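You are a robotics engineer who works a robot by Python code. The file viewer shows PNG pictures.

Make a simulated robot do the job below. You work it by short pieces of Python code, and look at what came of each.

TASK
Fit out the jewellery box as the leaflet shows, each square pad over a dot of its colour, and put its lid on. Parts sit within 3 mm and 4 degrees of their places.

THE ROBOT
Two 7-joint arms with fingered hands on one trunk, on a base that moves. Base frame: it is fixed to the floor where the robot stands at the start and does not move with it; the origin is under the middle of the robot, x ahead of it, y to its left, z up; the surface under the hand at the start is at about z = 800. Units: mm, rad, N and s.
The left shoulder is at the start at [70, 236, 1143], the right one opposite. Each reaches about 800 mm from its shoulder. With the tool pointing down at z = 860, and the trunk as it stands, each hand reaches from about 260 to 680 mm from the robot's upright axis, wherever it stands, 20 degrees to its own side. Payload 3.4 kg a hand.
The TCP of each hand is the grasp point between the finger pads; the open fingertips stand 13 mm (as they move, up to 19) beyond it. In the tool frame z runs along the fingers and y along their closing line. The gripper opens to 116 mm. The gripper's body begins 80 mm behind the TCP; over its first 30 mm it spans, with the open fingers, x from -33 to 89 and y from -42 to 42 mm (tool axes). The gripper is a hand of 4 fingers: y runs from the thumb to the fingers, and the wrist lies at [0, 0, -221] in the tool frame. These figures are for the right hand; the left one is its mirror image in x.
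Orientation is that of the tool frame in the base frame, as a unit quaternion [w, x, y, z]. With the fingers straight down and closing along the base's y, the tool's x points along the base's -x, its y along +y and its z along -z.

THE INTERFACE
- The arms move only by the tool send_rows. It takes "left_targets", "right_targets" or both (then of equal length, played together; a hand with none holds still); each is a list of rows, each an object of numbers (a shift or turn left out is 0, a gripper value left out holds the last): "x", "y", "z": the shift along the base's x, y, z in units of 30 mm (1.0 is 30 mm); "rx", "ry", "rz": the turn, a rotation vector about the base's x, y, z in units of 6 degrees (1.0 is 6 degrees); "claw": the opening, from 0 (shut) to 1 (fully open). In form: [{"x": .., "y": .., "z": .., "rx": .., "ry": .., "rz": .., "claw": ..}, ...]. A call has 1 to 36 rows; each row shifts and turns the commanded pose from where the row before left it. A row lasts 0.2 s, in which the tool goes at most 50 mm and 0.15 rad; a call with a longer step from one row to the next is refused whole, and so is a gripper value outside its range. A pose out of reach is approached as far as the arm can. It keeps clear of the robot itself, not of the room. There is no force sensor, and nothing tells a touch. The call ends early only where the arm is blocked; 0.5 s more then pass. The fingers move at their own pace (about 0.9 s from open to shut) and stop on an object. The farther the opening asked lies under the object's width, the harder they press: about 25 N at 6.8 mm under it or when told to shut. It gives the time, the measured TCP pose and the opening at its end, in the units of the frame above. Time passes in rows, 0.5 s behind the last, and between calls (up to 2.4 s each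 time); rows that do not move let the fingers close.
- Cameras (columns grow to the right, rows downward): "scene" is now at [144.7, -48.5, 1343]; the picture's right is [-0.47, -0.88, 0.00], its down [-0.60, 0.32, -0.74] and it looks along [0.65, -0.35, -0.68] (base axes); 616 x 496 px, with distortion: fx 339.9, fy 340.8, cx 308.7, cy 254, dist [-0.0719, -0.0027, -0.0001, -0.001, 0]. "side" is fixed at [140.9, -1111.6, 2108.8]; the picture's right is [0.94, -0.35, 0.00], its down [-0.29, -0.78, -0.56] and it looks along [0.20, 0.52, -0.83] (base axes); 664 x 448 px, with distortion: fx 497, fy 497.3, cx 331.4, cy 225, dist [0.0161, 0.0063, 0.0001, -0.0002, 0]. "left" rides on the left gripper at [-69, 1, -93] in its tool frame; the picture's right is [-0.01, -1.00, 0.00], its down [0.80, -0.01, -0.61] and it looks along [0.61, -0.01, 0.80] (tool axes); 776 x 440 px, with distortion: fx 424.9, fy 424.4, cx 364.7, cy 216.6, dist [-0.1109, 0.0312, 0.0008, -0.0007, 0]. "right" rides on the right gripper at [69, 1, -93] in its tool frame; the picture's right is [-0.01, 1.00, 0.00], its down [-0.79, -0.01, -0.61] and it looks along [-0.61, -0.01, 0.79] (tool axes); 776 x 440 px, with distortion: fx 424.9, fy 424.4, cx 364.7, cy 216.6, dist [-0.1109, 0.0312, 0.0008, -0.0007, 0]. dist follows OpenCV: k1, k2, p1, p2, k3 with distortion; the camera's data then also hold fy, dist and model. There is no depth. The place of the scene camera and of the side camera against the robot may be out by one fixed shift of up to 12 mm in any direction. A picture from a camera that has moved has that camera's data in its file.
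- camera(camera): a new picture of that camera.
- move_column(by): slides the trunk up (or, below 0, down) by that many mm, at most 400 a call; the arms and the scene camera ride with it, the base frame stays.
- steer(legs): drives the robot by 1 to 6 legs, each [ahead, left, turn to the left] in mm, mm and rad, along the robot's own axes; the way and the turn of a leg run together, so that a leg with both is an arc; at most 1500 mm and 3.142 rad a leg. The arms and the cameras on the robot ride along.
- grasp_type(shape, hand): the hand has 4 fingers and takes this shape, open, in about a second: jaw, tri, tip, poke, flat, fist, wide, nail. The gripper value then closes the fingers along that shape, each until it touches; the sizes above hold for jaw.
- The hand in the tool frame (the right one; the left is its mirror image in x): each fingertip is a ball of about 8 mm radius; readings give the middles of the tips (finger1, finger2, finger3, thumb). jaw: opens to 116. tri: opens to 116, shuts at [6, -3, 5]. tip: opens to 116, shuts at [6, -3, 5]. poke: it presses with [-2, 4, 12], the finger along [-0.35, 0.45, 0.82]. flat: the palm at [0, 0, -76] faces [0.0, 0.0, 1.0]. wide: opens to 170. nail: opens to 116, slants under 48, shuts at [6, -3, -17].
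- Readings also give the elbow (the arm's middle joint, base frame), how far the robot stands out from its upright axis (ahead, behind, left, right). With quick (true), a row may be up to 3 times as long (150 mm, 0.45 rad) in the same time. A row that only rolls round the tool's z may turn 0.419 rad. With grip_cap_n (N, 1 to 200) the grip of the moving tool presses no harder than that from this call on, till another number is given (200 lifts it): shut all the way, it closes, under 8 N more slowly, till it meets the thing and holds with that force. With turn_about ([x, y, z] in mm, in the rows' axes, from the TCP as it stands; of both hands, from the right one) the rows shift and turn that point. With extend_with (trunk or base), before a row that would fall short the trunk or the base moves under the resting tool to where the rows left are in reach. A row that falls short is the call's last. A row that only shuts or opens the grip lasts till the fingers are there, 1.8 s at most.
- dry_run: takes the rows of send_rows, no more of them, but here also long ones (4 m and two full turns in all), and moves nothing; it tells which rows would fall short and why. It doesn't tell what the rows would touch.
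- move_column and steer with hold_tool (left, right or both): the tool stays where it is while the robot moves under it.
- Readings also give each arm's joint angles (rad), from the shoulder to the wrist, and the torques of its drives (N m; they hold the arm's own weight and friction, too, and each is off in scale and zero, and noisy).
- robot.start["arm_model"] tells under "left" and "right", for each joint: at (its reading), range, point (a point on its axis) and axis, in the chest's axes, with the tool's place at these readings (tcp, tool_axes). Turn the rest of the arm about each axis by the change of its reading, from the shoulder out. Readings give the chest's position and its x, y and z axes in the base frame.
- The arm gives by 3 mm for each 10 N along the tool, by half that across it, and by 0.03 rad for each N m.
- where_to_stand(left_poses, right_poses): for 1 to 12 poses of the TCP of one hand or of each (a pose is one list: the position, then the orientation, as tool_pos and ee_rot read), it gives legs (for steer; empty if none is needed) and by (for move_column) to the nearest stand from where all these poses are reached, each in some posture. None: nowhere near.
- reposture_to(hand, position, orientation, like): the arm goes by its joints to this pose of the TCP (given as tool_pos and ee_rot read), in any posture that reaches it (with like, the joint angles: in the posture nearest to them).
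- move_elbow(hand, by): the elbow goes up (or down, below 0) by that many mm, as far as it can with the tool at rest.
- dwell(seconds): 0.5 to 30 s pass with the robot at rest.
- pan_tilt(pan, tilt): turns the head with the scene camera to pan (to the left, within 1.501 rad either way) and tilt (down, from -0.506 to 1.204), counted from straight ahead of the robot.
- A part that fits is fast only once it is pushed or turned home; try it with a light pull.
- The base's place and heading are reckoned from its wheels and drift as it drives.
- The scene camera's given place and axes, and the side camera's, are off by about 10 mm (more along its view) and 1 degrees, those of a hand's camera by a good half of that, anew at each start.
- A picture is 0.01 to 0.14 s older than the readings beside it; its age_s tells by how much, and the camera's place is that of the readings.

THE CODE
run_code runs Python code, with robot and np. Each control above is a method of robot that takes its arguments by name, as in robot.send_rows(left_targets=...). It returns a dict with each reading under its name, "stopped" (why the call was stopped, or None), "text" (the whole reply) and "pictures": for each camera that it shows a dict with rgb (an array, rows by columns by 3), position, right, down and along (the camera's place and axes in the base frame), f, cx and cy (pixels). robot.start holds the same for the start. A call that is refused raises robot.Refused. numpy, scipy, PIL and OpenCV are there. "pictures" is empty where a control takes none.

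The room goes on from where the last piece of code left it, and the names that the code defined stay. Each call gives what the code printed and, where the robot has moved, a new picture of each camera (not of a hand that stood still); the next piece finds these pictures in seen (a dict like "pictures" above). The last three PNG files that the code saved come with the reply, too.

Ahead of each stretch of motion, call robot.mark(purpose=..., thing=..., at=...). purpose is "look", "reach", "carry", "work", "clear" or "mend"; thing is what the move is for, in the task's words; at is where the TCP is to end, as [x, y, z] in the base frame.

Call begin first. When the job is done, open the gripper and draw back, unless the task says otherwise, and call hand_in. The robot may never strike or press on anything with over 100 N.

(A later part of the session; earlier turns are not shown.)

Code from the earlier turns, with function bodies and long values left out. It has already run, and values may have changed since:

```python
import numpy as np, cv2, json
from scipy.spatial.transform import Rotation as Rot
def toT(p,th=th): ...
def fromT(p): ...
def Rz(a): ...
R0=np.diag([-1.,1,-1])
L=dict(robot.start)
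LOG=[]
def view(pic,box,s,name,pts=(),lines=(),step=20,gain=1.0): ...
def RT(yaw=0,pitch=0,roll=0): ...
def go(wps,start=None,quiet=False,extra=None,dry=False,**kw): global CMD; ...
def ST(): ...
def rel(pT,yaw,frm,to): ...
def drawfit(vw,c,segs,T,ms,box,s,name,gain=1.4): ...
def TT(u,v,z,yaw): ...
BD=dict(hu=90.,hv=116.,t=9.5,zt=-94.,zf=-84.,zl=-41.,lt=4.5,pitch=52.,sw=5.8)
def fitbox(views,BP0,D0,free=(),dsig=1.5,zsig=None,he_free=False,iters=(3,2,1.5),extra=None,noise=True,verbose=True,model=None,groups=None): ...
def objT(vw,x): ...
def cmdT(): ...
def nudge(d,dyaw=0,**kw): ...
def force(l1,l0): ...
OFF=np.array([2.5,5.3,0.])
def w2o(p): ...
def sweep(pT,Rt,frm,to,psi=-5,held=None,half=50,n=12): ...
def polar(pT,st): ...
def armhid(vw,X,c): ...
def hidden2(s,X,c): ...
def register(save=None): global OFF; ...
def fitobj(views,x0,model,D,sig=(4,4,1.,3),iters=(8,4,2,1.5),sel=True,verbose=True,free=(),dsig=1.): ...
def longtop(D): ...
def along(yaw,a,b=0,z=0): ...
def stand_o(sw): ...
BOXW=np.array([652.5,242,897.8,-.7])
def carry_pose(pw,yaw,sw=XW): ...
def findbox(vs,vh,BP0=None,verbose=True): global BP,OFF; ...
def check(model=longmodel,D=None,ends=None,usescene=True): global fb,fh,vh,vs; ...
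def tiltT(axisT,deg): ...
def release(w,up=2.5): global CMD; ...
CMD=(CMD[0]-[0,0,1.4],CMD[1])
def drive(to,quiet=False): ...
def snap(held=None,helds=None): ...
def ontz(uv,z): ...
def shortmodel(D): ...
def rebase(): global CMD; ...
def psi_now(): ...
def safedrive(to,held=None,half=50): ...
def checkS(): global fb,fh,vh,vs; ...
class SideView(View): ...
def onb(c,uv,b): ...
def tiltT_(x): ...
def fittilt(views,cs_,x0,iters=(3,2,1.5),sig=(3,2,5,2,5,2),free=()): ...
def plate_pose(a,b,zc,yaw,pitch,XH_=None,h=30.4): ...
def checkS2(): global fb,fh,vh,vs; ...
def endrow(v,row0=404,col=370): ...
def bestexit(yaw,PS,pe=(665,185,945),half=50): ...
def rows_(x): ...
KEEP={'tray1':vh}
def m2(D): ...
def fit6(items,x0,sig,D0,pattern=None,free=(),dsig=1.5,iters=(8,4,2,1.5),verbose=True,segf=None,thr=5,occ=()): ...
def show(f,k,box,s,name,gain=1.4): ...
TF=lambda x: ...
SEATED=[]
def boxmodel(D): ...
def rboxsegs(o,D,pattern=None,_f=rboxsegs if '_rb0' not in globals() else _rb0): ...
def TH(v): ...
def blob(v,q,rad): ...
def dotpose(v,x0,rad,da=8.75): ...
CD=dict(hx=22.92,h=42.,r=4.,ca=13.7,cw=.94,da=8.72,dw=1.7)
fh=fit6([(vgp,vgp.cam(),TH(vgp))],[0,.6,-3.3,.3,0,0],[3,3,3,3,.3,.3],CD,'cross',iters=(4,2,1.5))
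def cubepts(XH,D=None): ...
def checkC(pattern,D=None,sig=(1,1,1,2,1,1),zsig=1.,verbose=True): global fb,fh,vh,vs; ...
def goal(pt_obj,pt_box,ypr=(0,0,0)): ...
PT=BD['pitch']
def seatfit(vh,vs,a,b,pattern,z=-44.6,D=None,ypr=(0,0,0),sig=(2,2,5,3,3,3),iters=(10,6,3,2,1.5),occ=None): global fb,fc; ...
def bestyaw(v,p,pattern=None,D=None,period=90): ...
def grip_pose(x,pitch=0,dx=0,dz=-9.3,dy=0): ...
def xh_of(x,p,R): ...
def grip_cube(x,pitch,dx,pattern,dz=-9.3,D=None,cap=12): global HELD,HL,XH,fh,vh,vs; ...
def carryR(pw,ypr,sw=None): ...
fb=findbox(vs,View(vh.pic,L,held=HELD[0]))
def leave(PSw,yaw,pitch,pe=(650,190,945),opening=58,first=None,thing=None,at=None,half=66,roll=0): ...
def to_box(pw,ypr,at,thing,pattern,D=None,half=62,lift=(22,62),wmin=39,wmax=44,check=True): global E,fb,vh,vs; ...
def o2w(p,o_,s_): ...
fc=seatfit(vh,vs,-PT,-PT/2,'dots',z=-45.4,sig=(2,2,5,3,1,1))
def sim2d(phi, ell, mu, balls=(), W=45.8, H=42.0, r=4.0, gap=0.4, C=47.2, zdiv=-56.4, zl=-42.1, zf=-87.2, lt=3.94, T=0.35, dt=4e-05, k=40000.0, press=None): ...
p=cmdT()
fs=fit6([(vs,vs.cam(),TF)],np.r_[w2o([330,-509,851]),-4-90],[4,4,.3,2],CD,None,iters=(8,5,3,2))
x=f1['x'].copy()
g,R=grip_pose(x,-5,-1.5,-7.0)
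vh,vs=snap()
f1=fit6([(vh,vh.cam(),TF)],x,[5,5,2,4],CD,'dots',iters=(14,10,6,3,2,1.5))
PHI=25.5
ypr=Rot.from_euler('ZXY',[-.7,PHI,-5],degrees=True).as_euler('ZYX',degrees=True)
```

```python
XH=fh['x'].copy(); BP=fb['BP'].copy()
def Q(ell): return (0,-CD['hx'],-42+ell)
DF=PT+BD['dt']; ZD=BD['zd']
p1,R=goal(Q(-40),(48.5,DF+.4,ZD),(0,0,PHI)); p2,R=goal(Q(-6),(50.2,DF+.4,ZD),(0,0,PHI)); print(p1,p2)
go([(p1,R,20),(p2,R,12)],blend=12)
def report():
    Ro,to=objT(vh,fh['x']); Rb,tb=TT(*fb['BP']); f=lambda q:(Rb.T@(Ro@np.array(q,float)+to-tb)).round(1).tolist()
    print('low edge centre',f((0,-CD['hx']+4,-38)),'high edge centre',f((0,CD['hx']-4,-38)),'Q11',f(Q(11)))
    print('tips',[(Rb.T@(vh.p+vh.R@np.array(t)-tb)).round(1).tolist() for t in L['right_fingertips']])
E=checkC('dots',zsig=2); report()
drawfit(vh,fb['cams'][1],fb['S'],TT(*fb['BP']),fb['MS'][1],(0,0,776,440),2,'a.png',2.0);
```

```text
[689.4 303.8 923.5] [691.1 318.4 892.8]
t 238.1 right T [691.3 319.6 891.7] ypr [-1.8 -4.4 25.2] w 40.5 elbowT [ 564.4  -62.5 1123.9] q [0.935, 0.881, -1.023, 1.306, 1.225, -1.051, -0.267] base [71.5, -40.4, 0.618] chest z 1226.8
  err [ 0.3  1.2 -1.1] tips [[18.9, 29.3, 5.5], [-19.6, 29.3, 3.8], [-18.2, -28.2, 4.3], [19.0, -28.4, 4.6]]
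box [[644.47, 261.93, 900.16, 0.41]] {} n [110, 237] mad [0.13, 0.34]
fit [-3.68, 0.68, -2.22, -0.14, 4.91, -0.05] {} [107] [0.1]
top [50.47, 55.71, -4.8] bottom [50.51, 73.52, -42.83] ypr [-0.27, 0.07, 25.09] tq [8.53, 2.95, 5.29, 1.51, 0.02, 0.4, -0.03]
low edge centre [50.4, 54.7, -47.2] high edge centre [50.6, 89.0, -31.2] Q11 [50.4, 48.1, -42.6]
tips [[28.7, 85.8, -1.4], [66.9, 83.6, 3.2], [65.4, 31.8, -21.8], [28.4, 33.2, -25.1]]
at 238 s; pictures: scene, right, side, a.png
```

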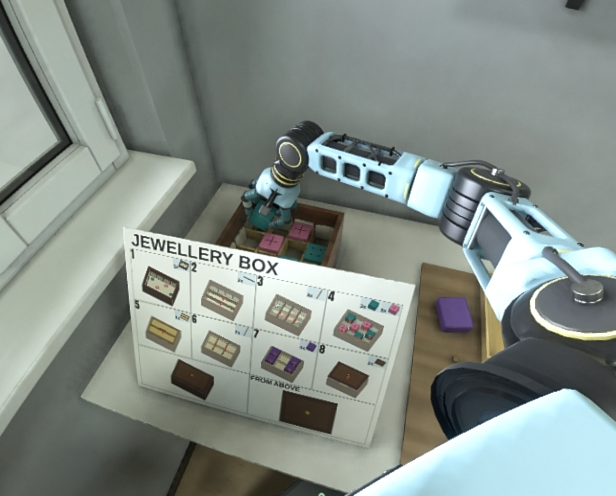

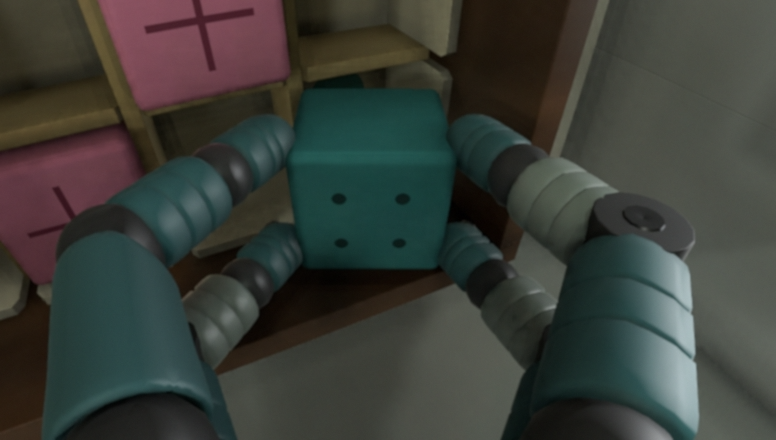

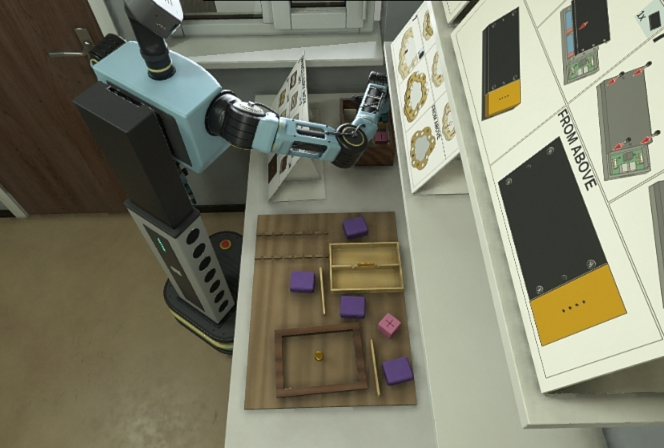

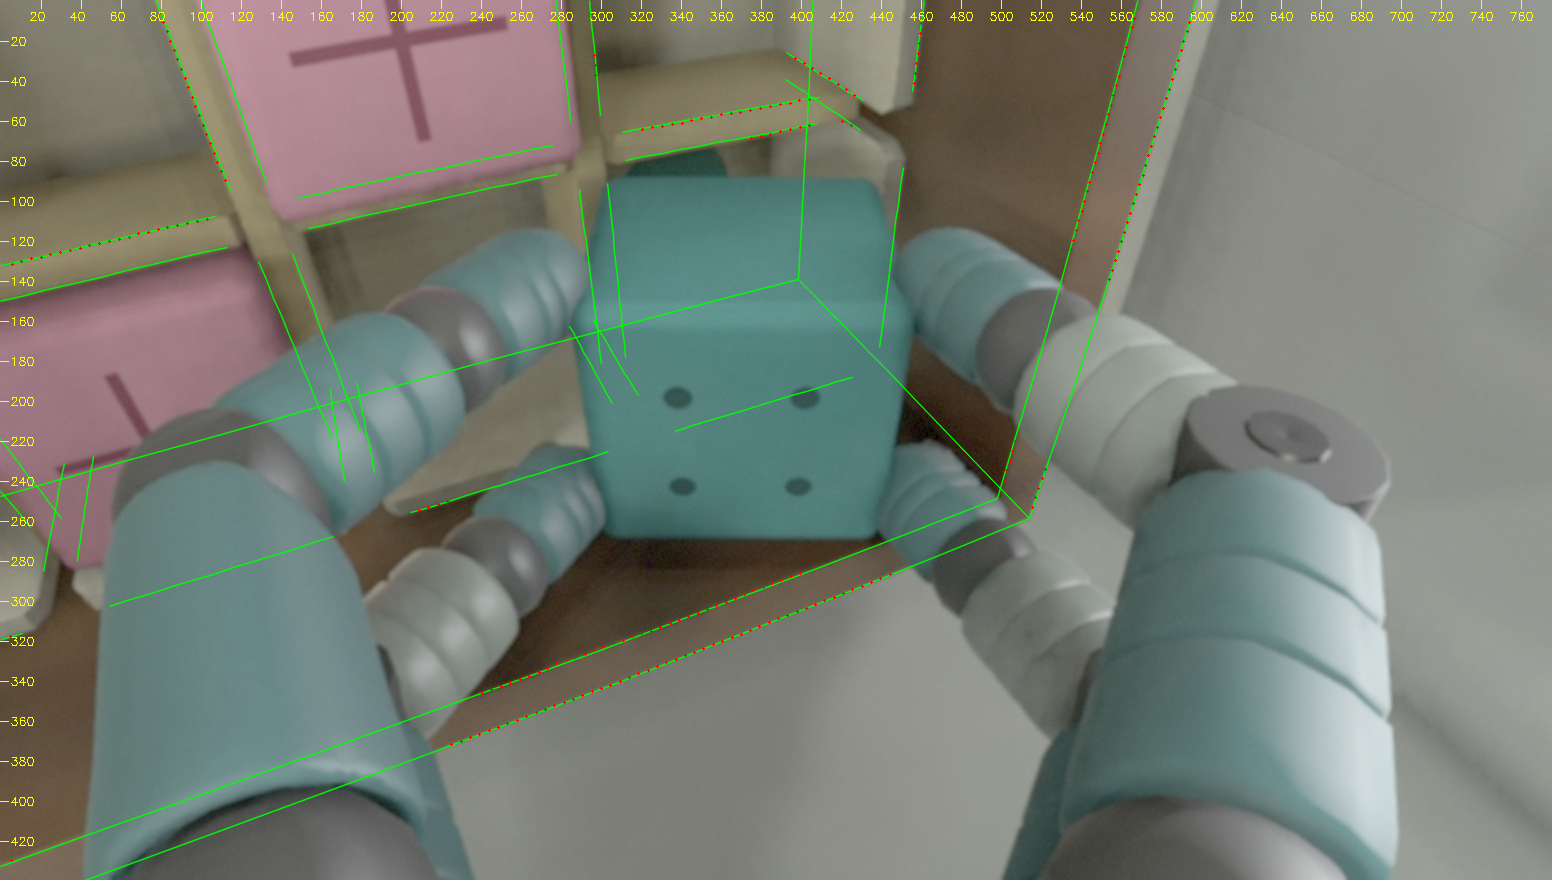

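```python
BP=fb['BP'].copy()
p1,R=goal(Q(-2),(52.1,DF+.6,ZD),(0,0,PHI)); p2,R=goal(Q(10.7),(52.1,DF+.5,ZD),(0,0,PHI))
go([(p1,R,5),(p2,R,6)],blend=1)
E=checkC('dots',zsig=2,sig=(.2,1,.2,2,.2,1)); report(); print(force(LOG[-1],LOG[-2]))
```

```text
t 239.4 right T [692.7 325.9 877.7] ypr [-1.7 -4.7 25.8] w 40.5 elbowT [ 564.4  -53.9 1118.9] q [0.925, 0.846, -1.028, 1.258, 1.213, -1.016, -0.283] base [71.5, -40.4, 0.618] chest z 1226.8
  err [ 0.   0.7 -1.6] tips [[18.9, 29.3, 5.5], [-19.6, 29.3, 3.8], [-18.2, -28.2, 4.3], [19.0, -28.4, 4.6]]
box [[644.88, 261.38, 899.54, 0.5]] {} n [102, 209] mad [0.14, 0.3]
fit [-3.78, 0.79, -2.18, -0.05, 4.94, 0.29] {} [98] [0.17]
top [51.88, 63.0, -17.63] bottom [52.08, 81.38, -55.4] ypr [-0.15, -0.23, 25.95] tq [8.1, 2.93, 5.13, 1.58, 0.03, 0.42, -0.03]
low edge centre [52.0, 62.6, -60.1] high edge centre [52.1, 96.6, -43.5] Q11 [52.0, 56.0, -55.5]
tips [[30.0, 92.9, -14.0], [68.2, 90.7, -9.4], [66.8, 39.1, -34.8], [29.8, 40.5, -38.2]]
(array([0.9, 1. , 0.5]), [-0.29, 0.16, 0.06])
at 239 s; pictures: scene, right, side
```

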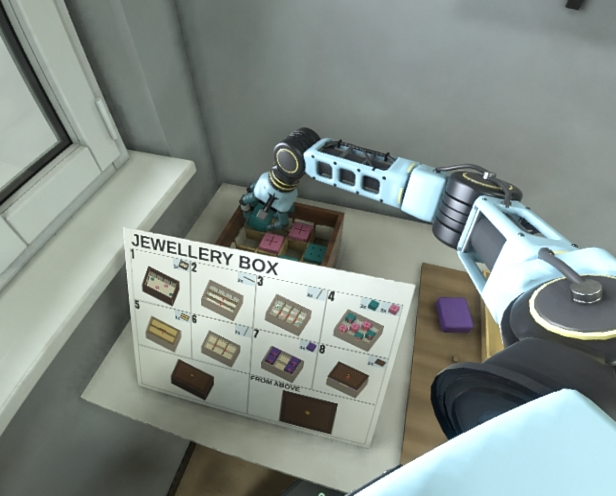

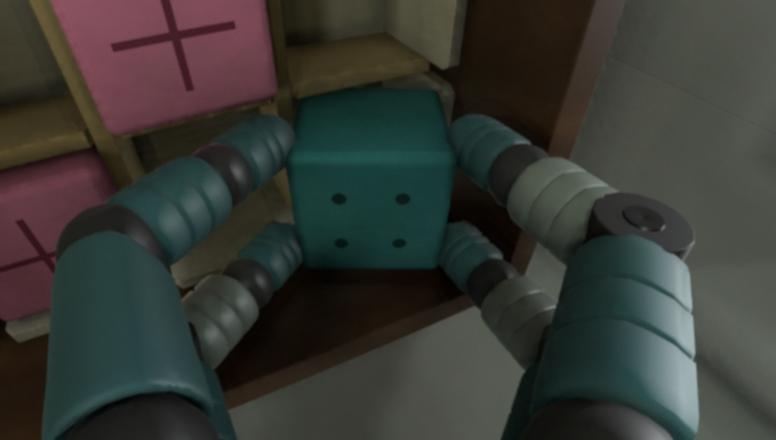

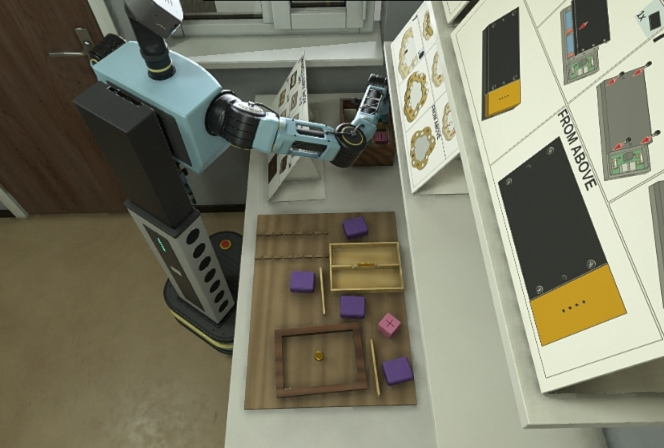

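```python
nudge([.1,-1.3,-.5],v=3)
p=cmdT(); robot.mark(purpose='clear',thing='teal square pad',at=[float(q) for q in fromT(p+[-6,-30,70])])
release(50.5,0)
vh,vs=snap(); print(L['right_fingertips'],L['right_joint torques'])
view(vh.pic,(200,20,560,320),3,'a.png',gain=1.8); view(vs.pic,(220,170,310,260),10,'b.png',gain=1.5);
```

```text
t 239.7 right T [692.9 325.8 877.5] ypr [-1.7 -4.7 25.8] w 40.5 elbowT [ 564.4  -53.9 1118.9] q [0.925, 0.846, -1.028, 1.258, 1.213, -1.016, -0.284] base [71.5, -40.4, 0.618] chest z 1226.8
  err [ 0.2  1.9 -1.3] tips [[18.9, 29.3, 5.5], [-19.6, 29.3, 3.8], [-18.2, -28.2, 4.3], [19.0, -28.4, 4.6]]
width 50.0
[[19.0, 32.6, 4.9], [-18.8, 33.0, 5.0], [-18.9, -33.1, 5.3], [19.5, -32.7, 4.2]] [8.43, 3.42, 5.09, 1.81, 0.02, 0.33, 0.02]
at 241 s; pictures: scene, right, side, a.png, b.png
```

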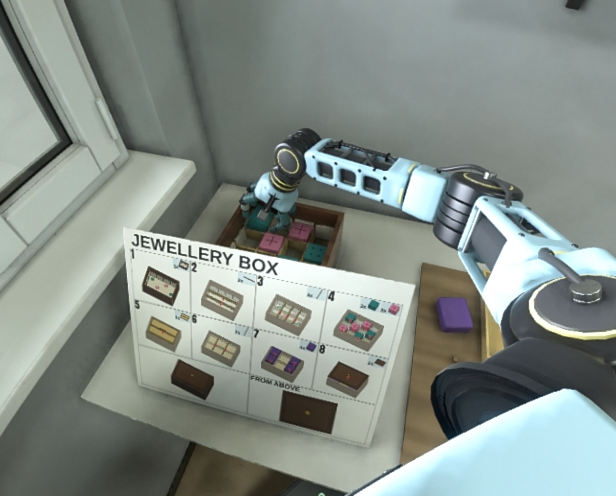

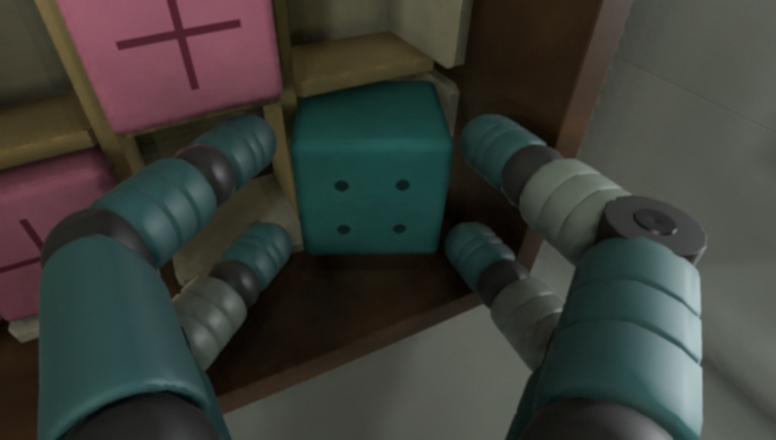

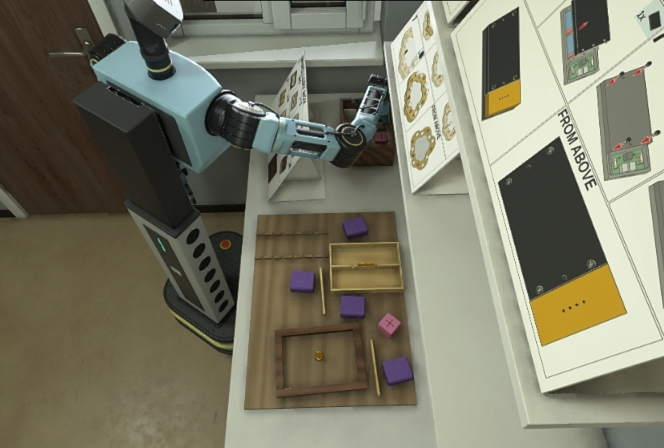

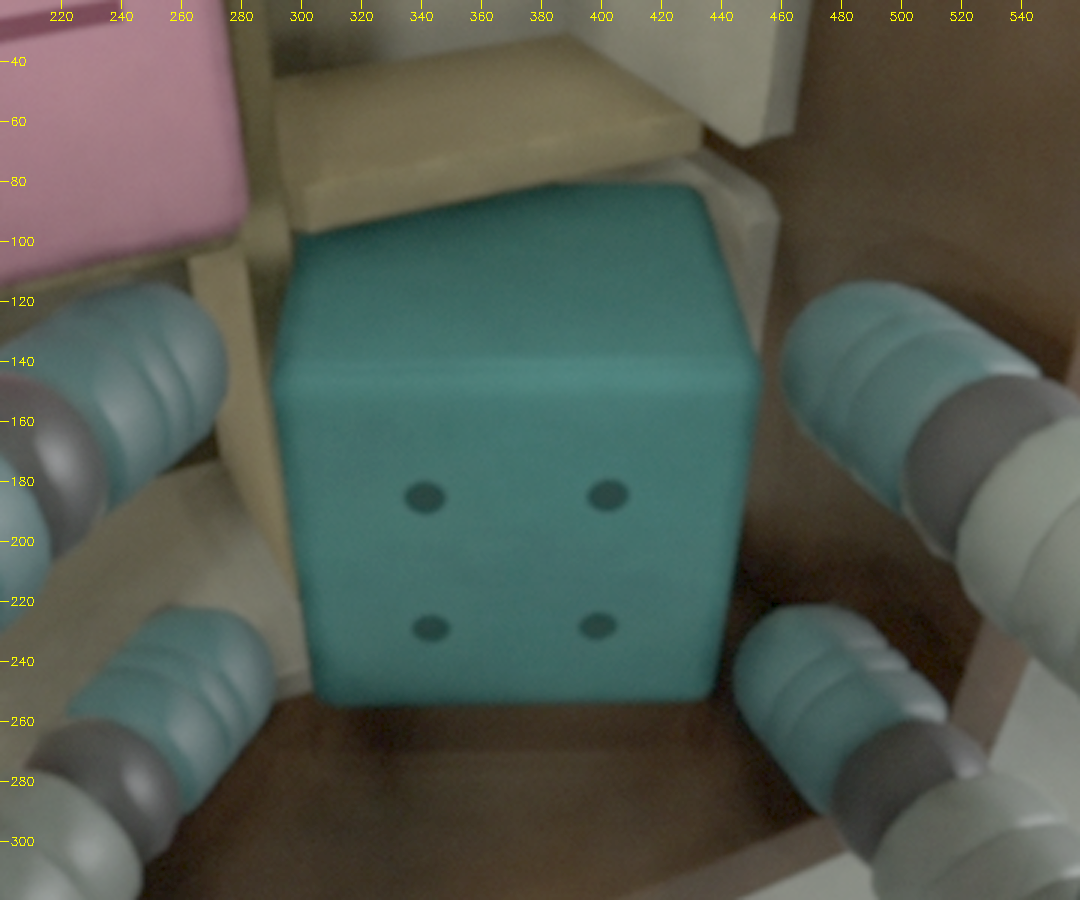

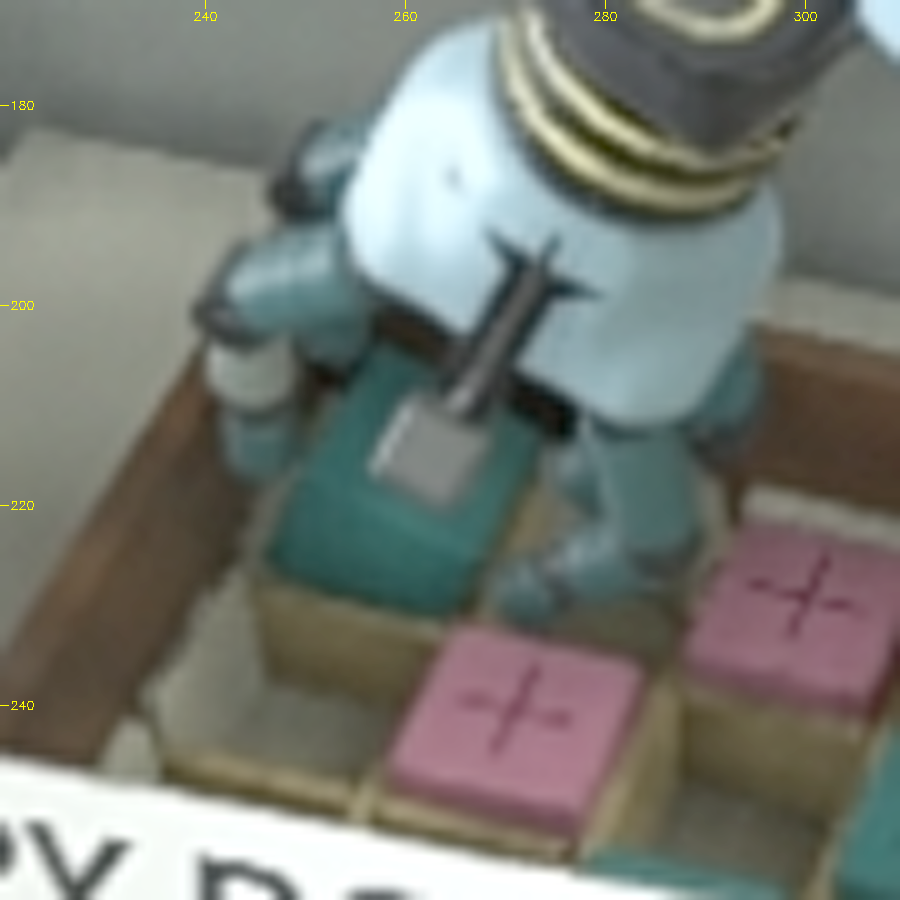

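```python
def freefit(vh,vs,x0,pattern,D=None,sig=(2,3,4,3,3,6),iters=(12,8,4,2,1.5),zmin=-30):
    global fb,fc
    D=D or CD
    fb=fitbox([vs,vh],BP,BD,iters=(6,3,2,1.5),zsig=2); Rb,tb=TT(*fb['BP'])
    Tf=lambda x:(Rb@Rot.from_euler('ZYX',x[3:6],degrees=True).as_matrix(),Rb@np.array(x[:3])+tb)
    def sf(o,D_):
        out=[]
        for a_,b_,p_,ok in rboxsegs(o,D_,pattern):
            a_=np.array(a_,float); b_=np.array(b_,float); ok=ok and max(a_[2],b_[2])>zmin
            a_[2]=max(a_[2],zmin); b_[2]=max(b_[2],zmin); out.append((a_,b_,p_,ok))
        return out
    fc=fit6([(vh,fb['cams'][1],Tf)],x0,sig,D,pattern,iters=iters,segf=sf); return fc
SEATED.append((PT,1.5*PT))
fc=freefit(vh,vs,[52,64.5,-24,0,0,25],'dots'); show(fc,0,(200,20,560,320),3,'a.png',1.8)
x=fc['x']; Rc=Rot.from_euler('ZYX',x[3:6],degrees=True).as_matrix()
print([(Rc@q+x[:3]).round(1).tolist() for q in [(0,-18.9,-38),(0,18.9,-38),(0,18.9,0),(0,-18.9,0)]])
Rb,tb=TT(*fb['BP']); print('tips',[(Rb.T@(vh.p+vh.R@np.array(t)-tb)).round(1).tolist() for t in L['right_fingertips']])
```

```text
box [[644.65, 261.3, 899.97, 0.56]] {} n [102, 223] mad [0.14, 0.4]
fit [52.63, 64.78, -24.12, 0.2, 0.52, 24.56] {} [97] [0.12]
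[[52.3, 63.4, -66.5], [52.3, 97.8, -50.8], [52.6, 82.0, -16.3], [52.6, 47.6, -32.0]]
tips [[30.3, 94.4, -13.0], [67.9, 93.2, -9.8], [68.0, 33.8, -38.7], [29.6, 35.2, -40.7]]
at 241 s; pictures: a.png
```

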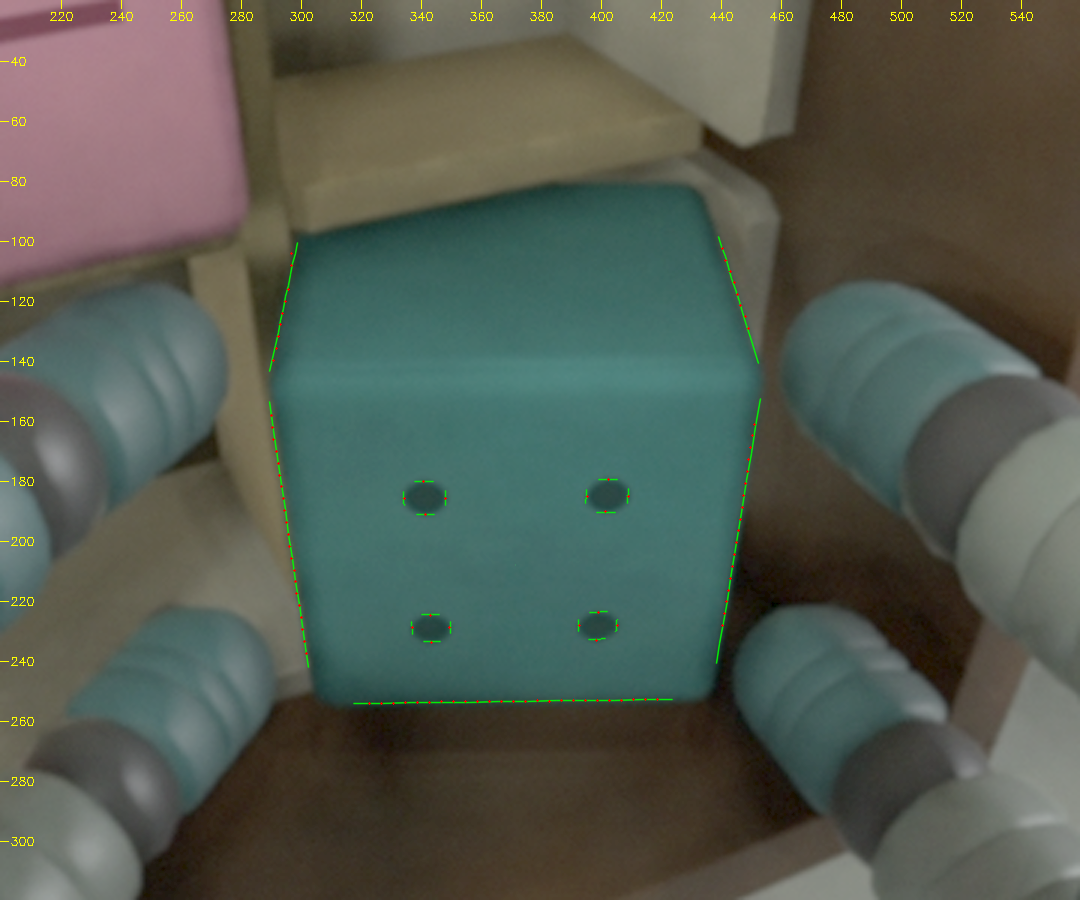

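```python
BP=fb['BP'].copy()
def tipgoal(tip_t,pt_box,Rbox):
    """commanded pose that puts the tool point tip_t at pt_box, hand axes Rbox in the box frame (from the last picture)"""
    Rb,tb=TT(*fb['BP']); Rd=Rb@Rbox@R0; pd=Rb@np.array(pt_box,float)+tb-Rd@np.array(tip_t,float)
    return toT(CMD[0]+pd-vh.p),Rd
def ZXY(y,r,p): return Rot.from_euler('ZXY',[y,r,p],degrees=True).as_matrix()
F2=(-19,33,4.8)
W_=[tipgoal(F2,(67,87.8,2.5),ZXY(0,23,-5))+(12,),tipgoal(F2,(52.5,71.5,-6.5),ZXY(0,10,-5))+(12,),tipgoal(F2,(52.5,73.5,-11.3),ZXY(0,10,-5))+(5,),tipgoal(F2,(52.5,81,-16),ZXY(0,10,-5))+(4,),tipgoal(F2,(52.5,85.5,-21),ZXY(0,10,-5))+(4,)]
robot.mark(purpose='work',thing='teal square pad',at=[float(q) for q in fromT(W_[-1][0])])
go(W_,blend=3,w=.09)
vh,vs=snap(); print(L['right_joint torques'])
view(vh.pic,(300,20,660,320),3,'a.png',gain=1.8); view(vs.pic,(220,170,310,260),10,'b.png',gain=1.5);
```

```text
t 243.9 right T [676.9 311.4 884.4] ypr [-0.8 -5.9 10.6] w 49.1 elbowT [ 559.7  -13.  1126.9] q [1.051, 0.731, -1.108, 1.168, 1.127, -1.309, -0.227] base [71.5, -40.5, 0.618] chest z 1227.3
  err [-0.4 -2.7  8.1] tips [[19.0, 32.6, 4.9], [-19.5, 26.9, 3.3], [-18.9, -33.1, 5.3], [19.5, -32.7, 4.2]]
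[4.52, -0.13, 1.6, 1.07, 0.27, 0.57, -0.04]
at 244 s; pictures: scene, right, side, a.png, b.png
```

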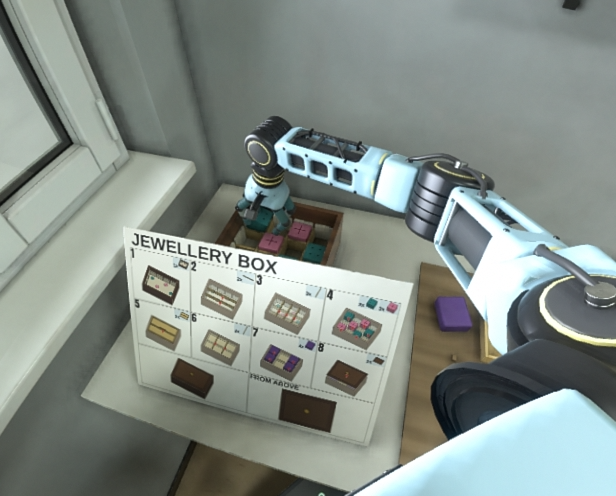

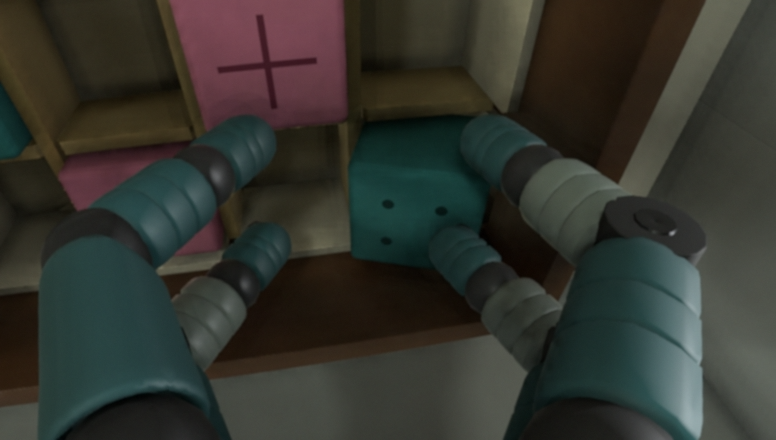

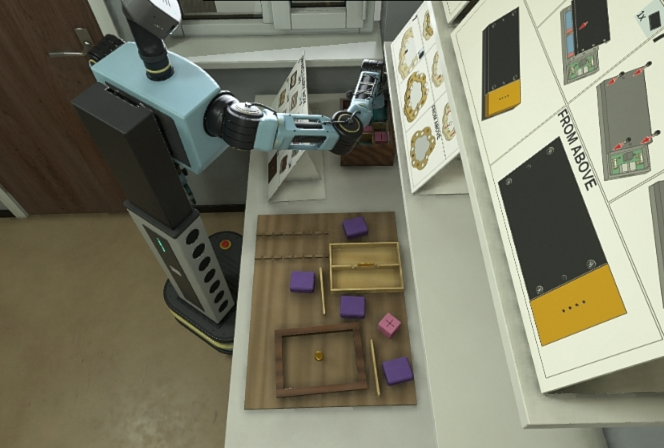

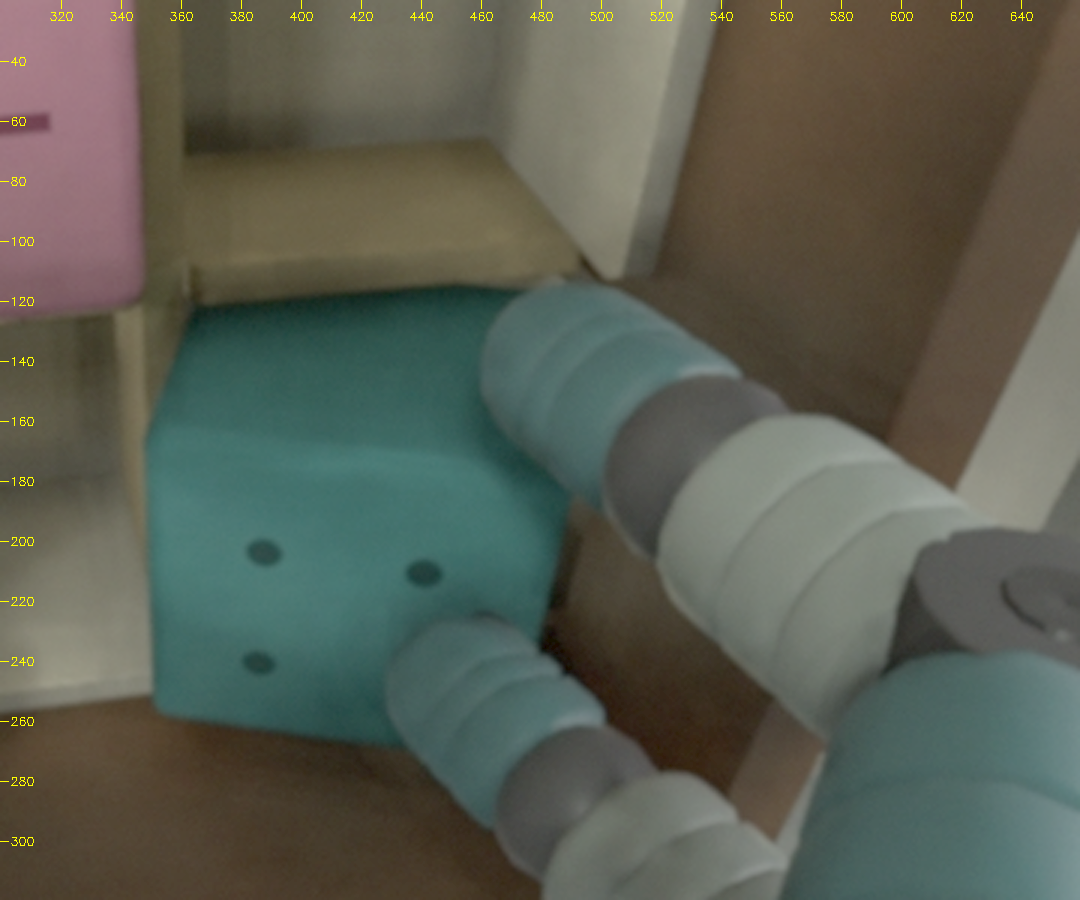

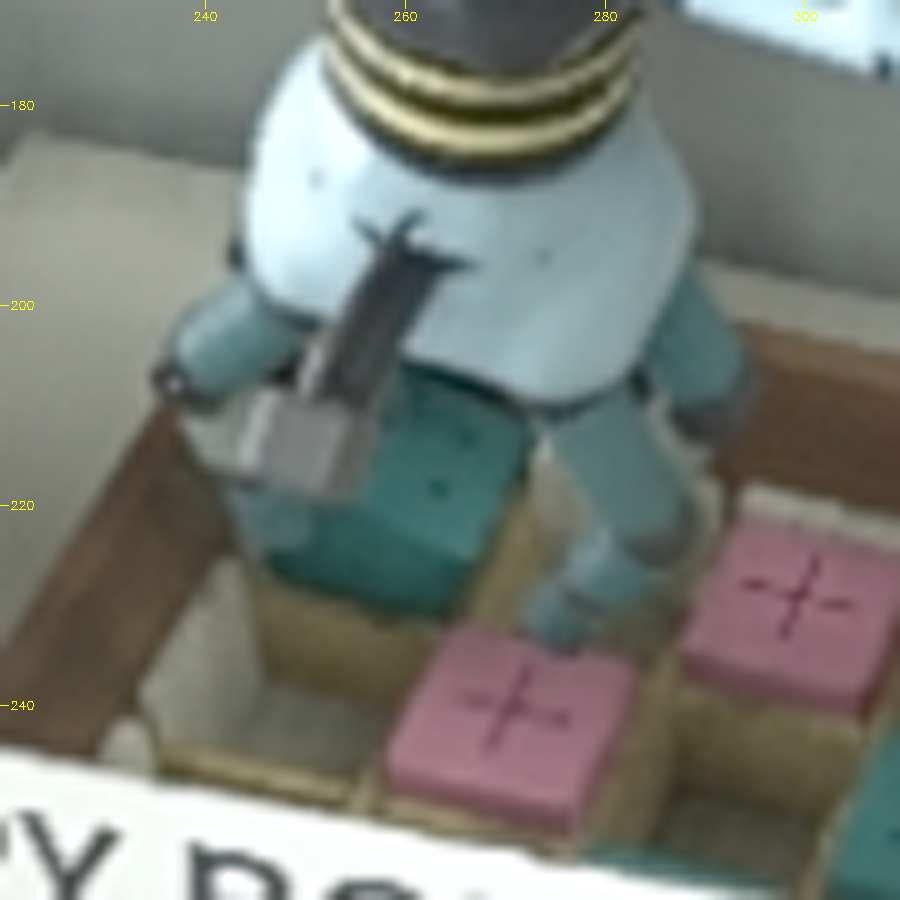

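```python
print(force(LOG[-1],LOG[-2]))
fc0=fc['x'].copy()
fc=freefit(vh,vs,fc0,'dots'); show(fc,0,(300,60,560,320),4,'a.png',1.8)
x=fc['x']; Rc=Rot.from_euler('ZYX',x[3:6],degrees=True).as_matrix()
print([(Rc@q+x[:3]).round(1).tolist() for q in [(0,-18.9,-38),(0,18.9,-38),(0,18.9,0),(0,-18.9,0)]])
Rb,tb=TT(*fb['BP']); print('tips',[(Rb.T@(vh.p+vh.R@np.array(t)-tb)).round(1).tolist() for t in L['right_fingertips']])
drawfit(vh,fb['cams'][1],fb['S'],TT(*fb['BP']),fb['MS'][1],(150,0,650,300),3,'b.png',2.0);
```

```text
(array([ -3.2, -12.6,  11.8]), [2.2, -0.38, 0.01])
box [[644.31, 261.88, 899.57, 0.3]] {} n [95, 251] mad [0.13, 0.26]
fit [52.89, 66.66, -24.67, 0.02, -0.19, 20.96] {} [62] [0.12]
[[53.0, 62.6, -66.9], [53.0, 97.9, -53.4], [52.9, 84.3, -17.9], [52.9, 49.0, -31.4]]
tips [[14.4, 82.6, -16.0], [52.6, 76.0, -11.5], [52.2, 17.4, -24.4], [13.9, 18.3, -27.2]]
at 244 s; pictures: a.png, b.png
```

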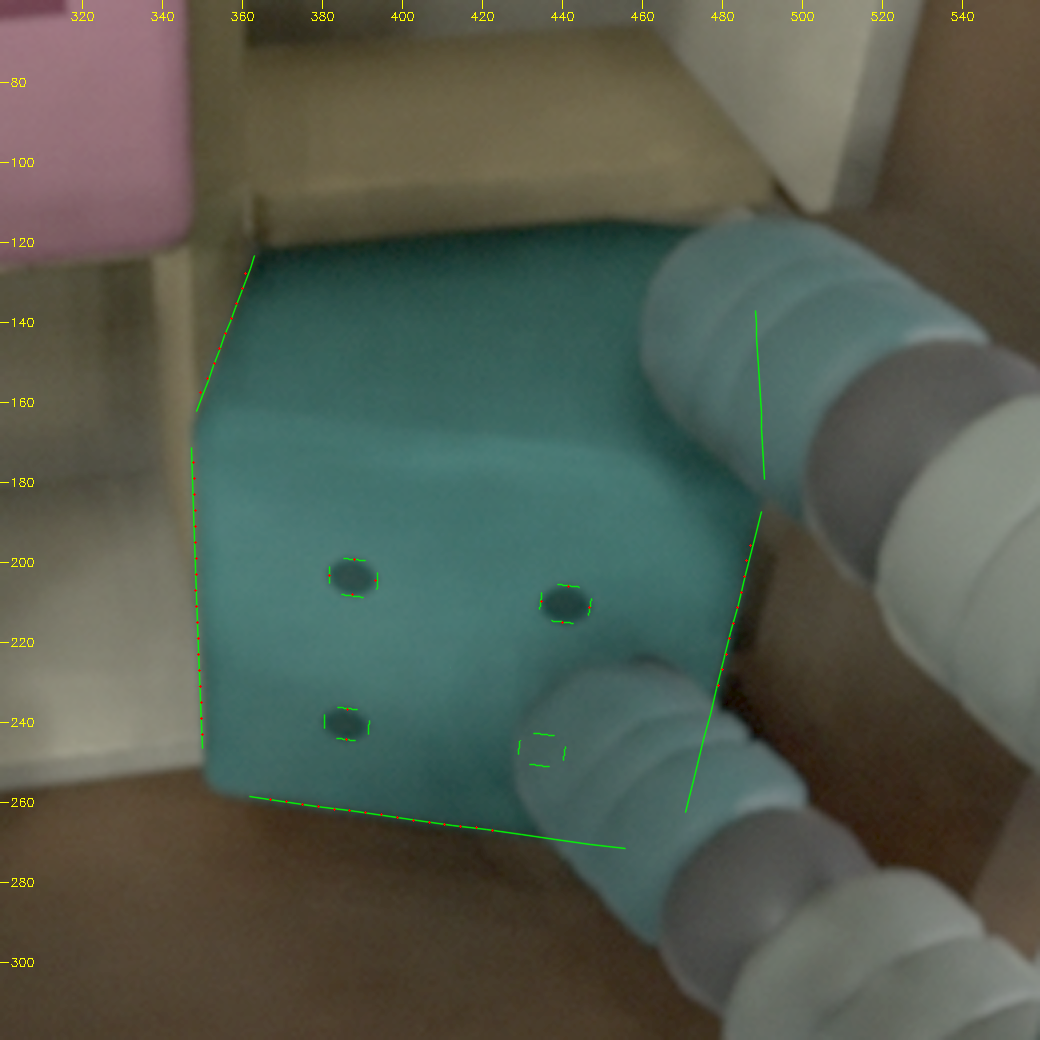

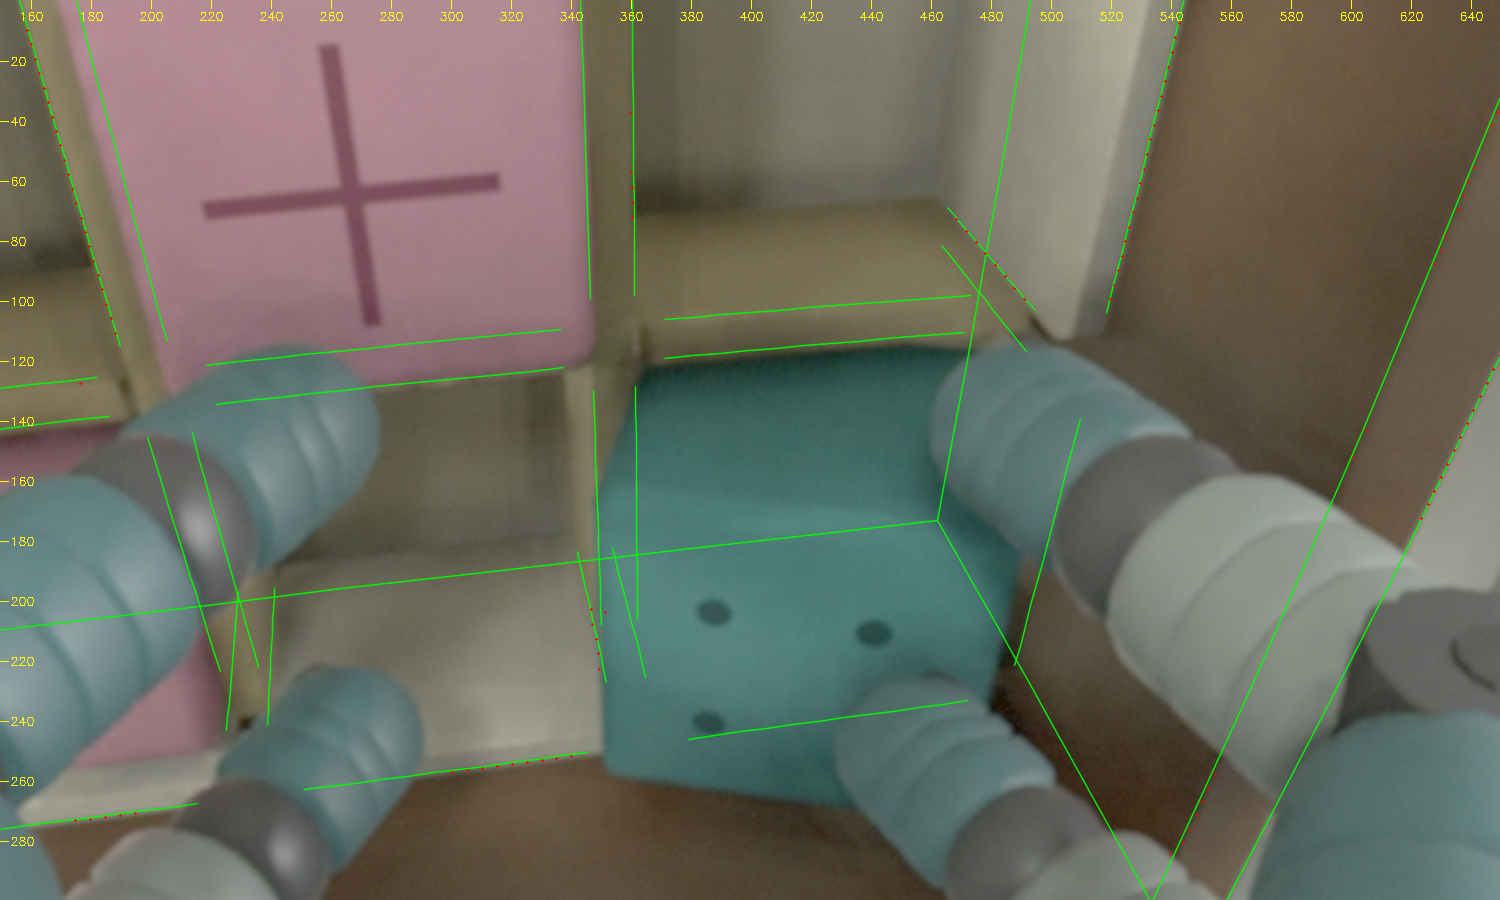

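```python
def tipnudge(tip_t,d,dR):
    p=CMD[0]+CMD[1]@np.array(tip_t,float)+fromT(np.array(d,float)); R=dR@CMD[1]; return toT(p-R@np.array(tip_t,float)),R
p,R=tipnudge(F2,(0,0,-4),tiltT((1,0,0),-2.5))
go([(p,R)],v=2)
vh,vs=snap(); print(L['right_joint torques'])
fc=freefit(vh,vs,fc['x'],'dots'); show(fc,0,(300,60,560,320),4,'a.png',1.8)
Rb,tb=TT(*fb['BP']); print('tips',[(Rb.T@(vh.p+vh.R@np.array(t)-tb)).round(1).tolist() for t in L['right_fingertips']])
```

```text
t 245.1 right T [677.9 315.3 872.9] ypr [-0.  -5.   7.2] w 53.6 elbowT [ 554.1    2.2 1124.7] q [1.072, 0.674, -1.127, 1.084, 1.124, -1.344, -0.257] base [71.6, -40.3, 0.62] chest z 1226.6
  err [ 0.6  1.3 -0.9] tips [[19.0, 32.6, 4.9], [-19.2, 41.0, 6.0], [-18.9, -33.1, 5.3], [19.5, -32.7, 4.2]]
[9.58, 1.6, 4.26, 1.44, -0.07, 0.04, 0.05]
box [[646.14, 261.9, 899.34, 0.64]] {} n [87, 263] mad [0.14, 0.19]
fit [53.04, 68.08, -23.82, 0.42, 0.05, 20.32] {} [17] [0.36]
tips [[13.2, 84.9, -28.0], [51.4, 93.0, -24.7], [51.0, 19.4, -33.3], [12.7, 20.0, -35.5]]
at 245 s; pictures: scene, right, side, a.png
```

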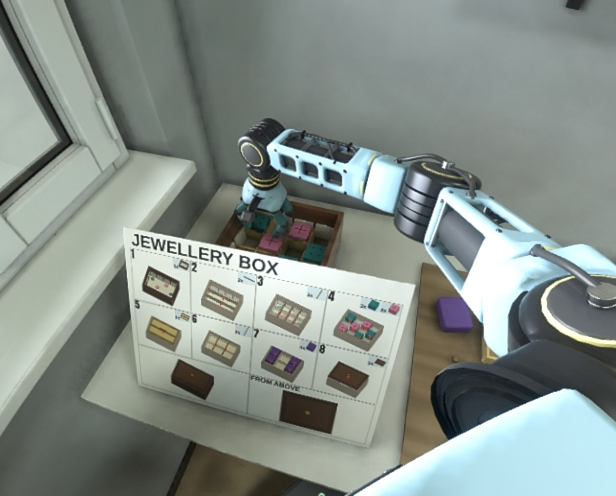

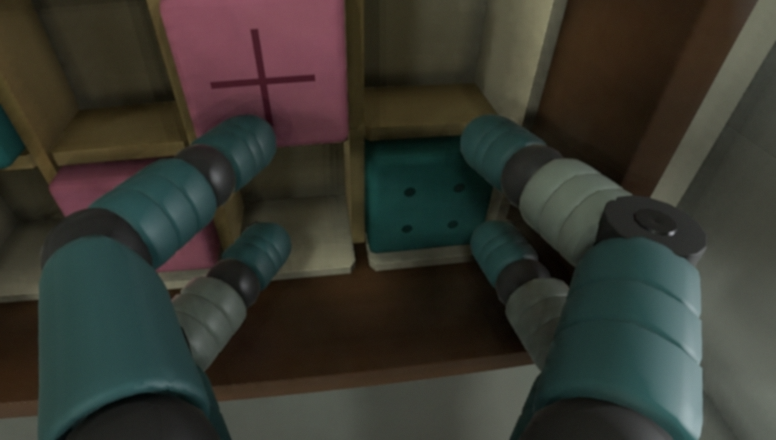

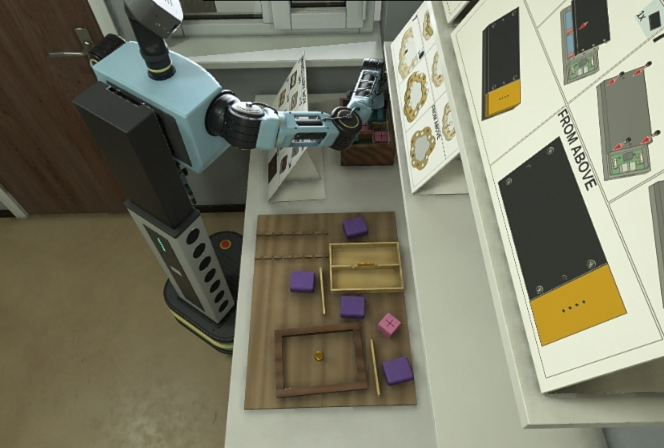

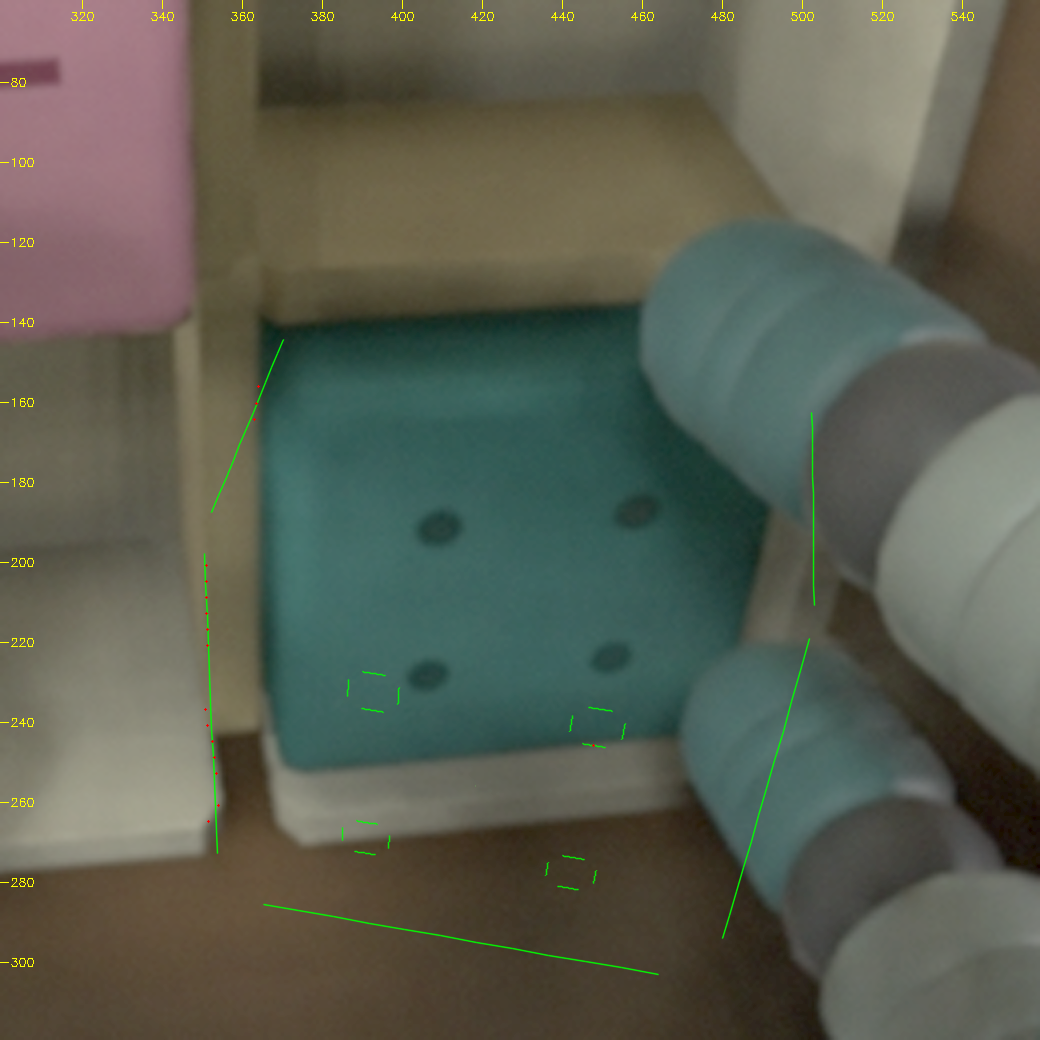

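```python
fc=seatfit(vh,vs,PT,1.5*PT,'dots',z=-45.4,sig=(2,2,5,3,2,2)); BP=fb['BP'].copy()
def leftrel():
    s=ST(); f=lambda q:(Rz(np.radians(-s[2]))@(toT(np.array(q,float))-[s[0],s[1],0])).round().tolist()
    return f(L['left_tool_pos']),f(L['left_elbow'])
print(leftrel(),[ (k,v) for k,v in L.items() if 'stand' in k or 'out' in k])
print(OFF, w2o(BOXW[:3]))
for PSw in([85,-190,8],[80,-200,12],[70,-210,15]):
    PS=stand_o(PSw); print(polar((677,-470,850),PSw),rel((660,200,945),0,ST(),PS),sweep((660,200,945),RT(47+ST()[2]-PS[2],-5),ST(),PS,psi=-14,half=66,n=25))
```

```text
box [[646.14, 261.9, 899.34, 0.64]] {} n [87, 263] mad [0.14, 0.19]
fit [51.98, 77.5, -44.74, 0.72, -0.41, 0.15] {} [34] [0.06]
([143.0, 305.0, 482.0], [103.0, 387.0, 994.0]) [('stands out', [670.0, 263.0, 440.0, 457.0]), ("left joints allow a turn about the tool's z of", [5.934, -1.745]), ("right joints allow a turn about the tool's z of", [3.316, -2.793])]
[-3.6 11.3  0.9] [644.4 262.6 897.8]
(496, -14) (array([ 631.9, -456.7,  945. ]), np.float64(-46.978675918584756)) {'leaf': 102, 'wall': 62, 'shelf': 67, 'box': 30, 'lowshelf': -1, 'sill': 116}
(485, -18) (array([ 645. , -427.6,  945. ]), np.float64(-42.978675918584756)) {'leaf': 102, 'wall': 65, 'shelf': 67, 'box': 30, 'lowshelf': 2, 'sill': 120}
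(484, -21) (array([ 646.7, -407.5,  945. ]), np.float64(-39.978675918584756)) {'leaf': 102, 'wall': 70, 'shelf': 67, 'box': 30, 'lowshelf': 7, 'sill': 122}
at 245 s; pictures: none, as the robot has not moved
```

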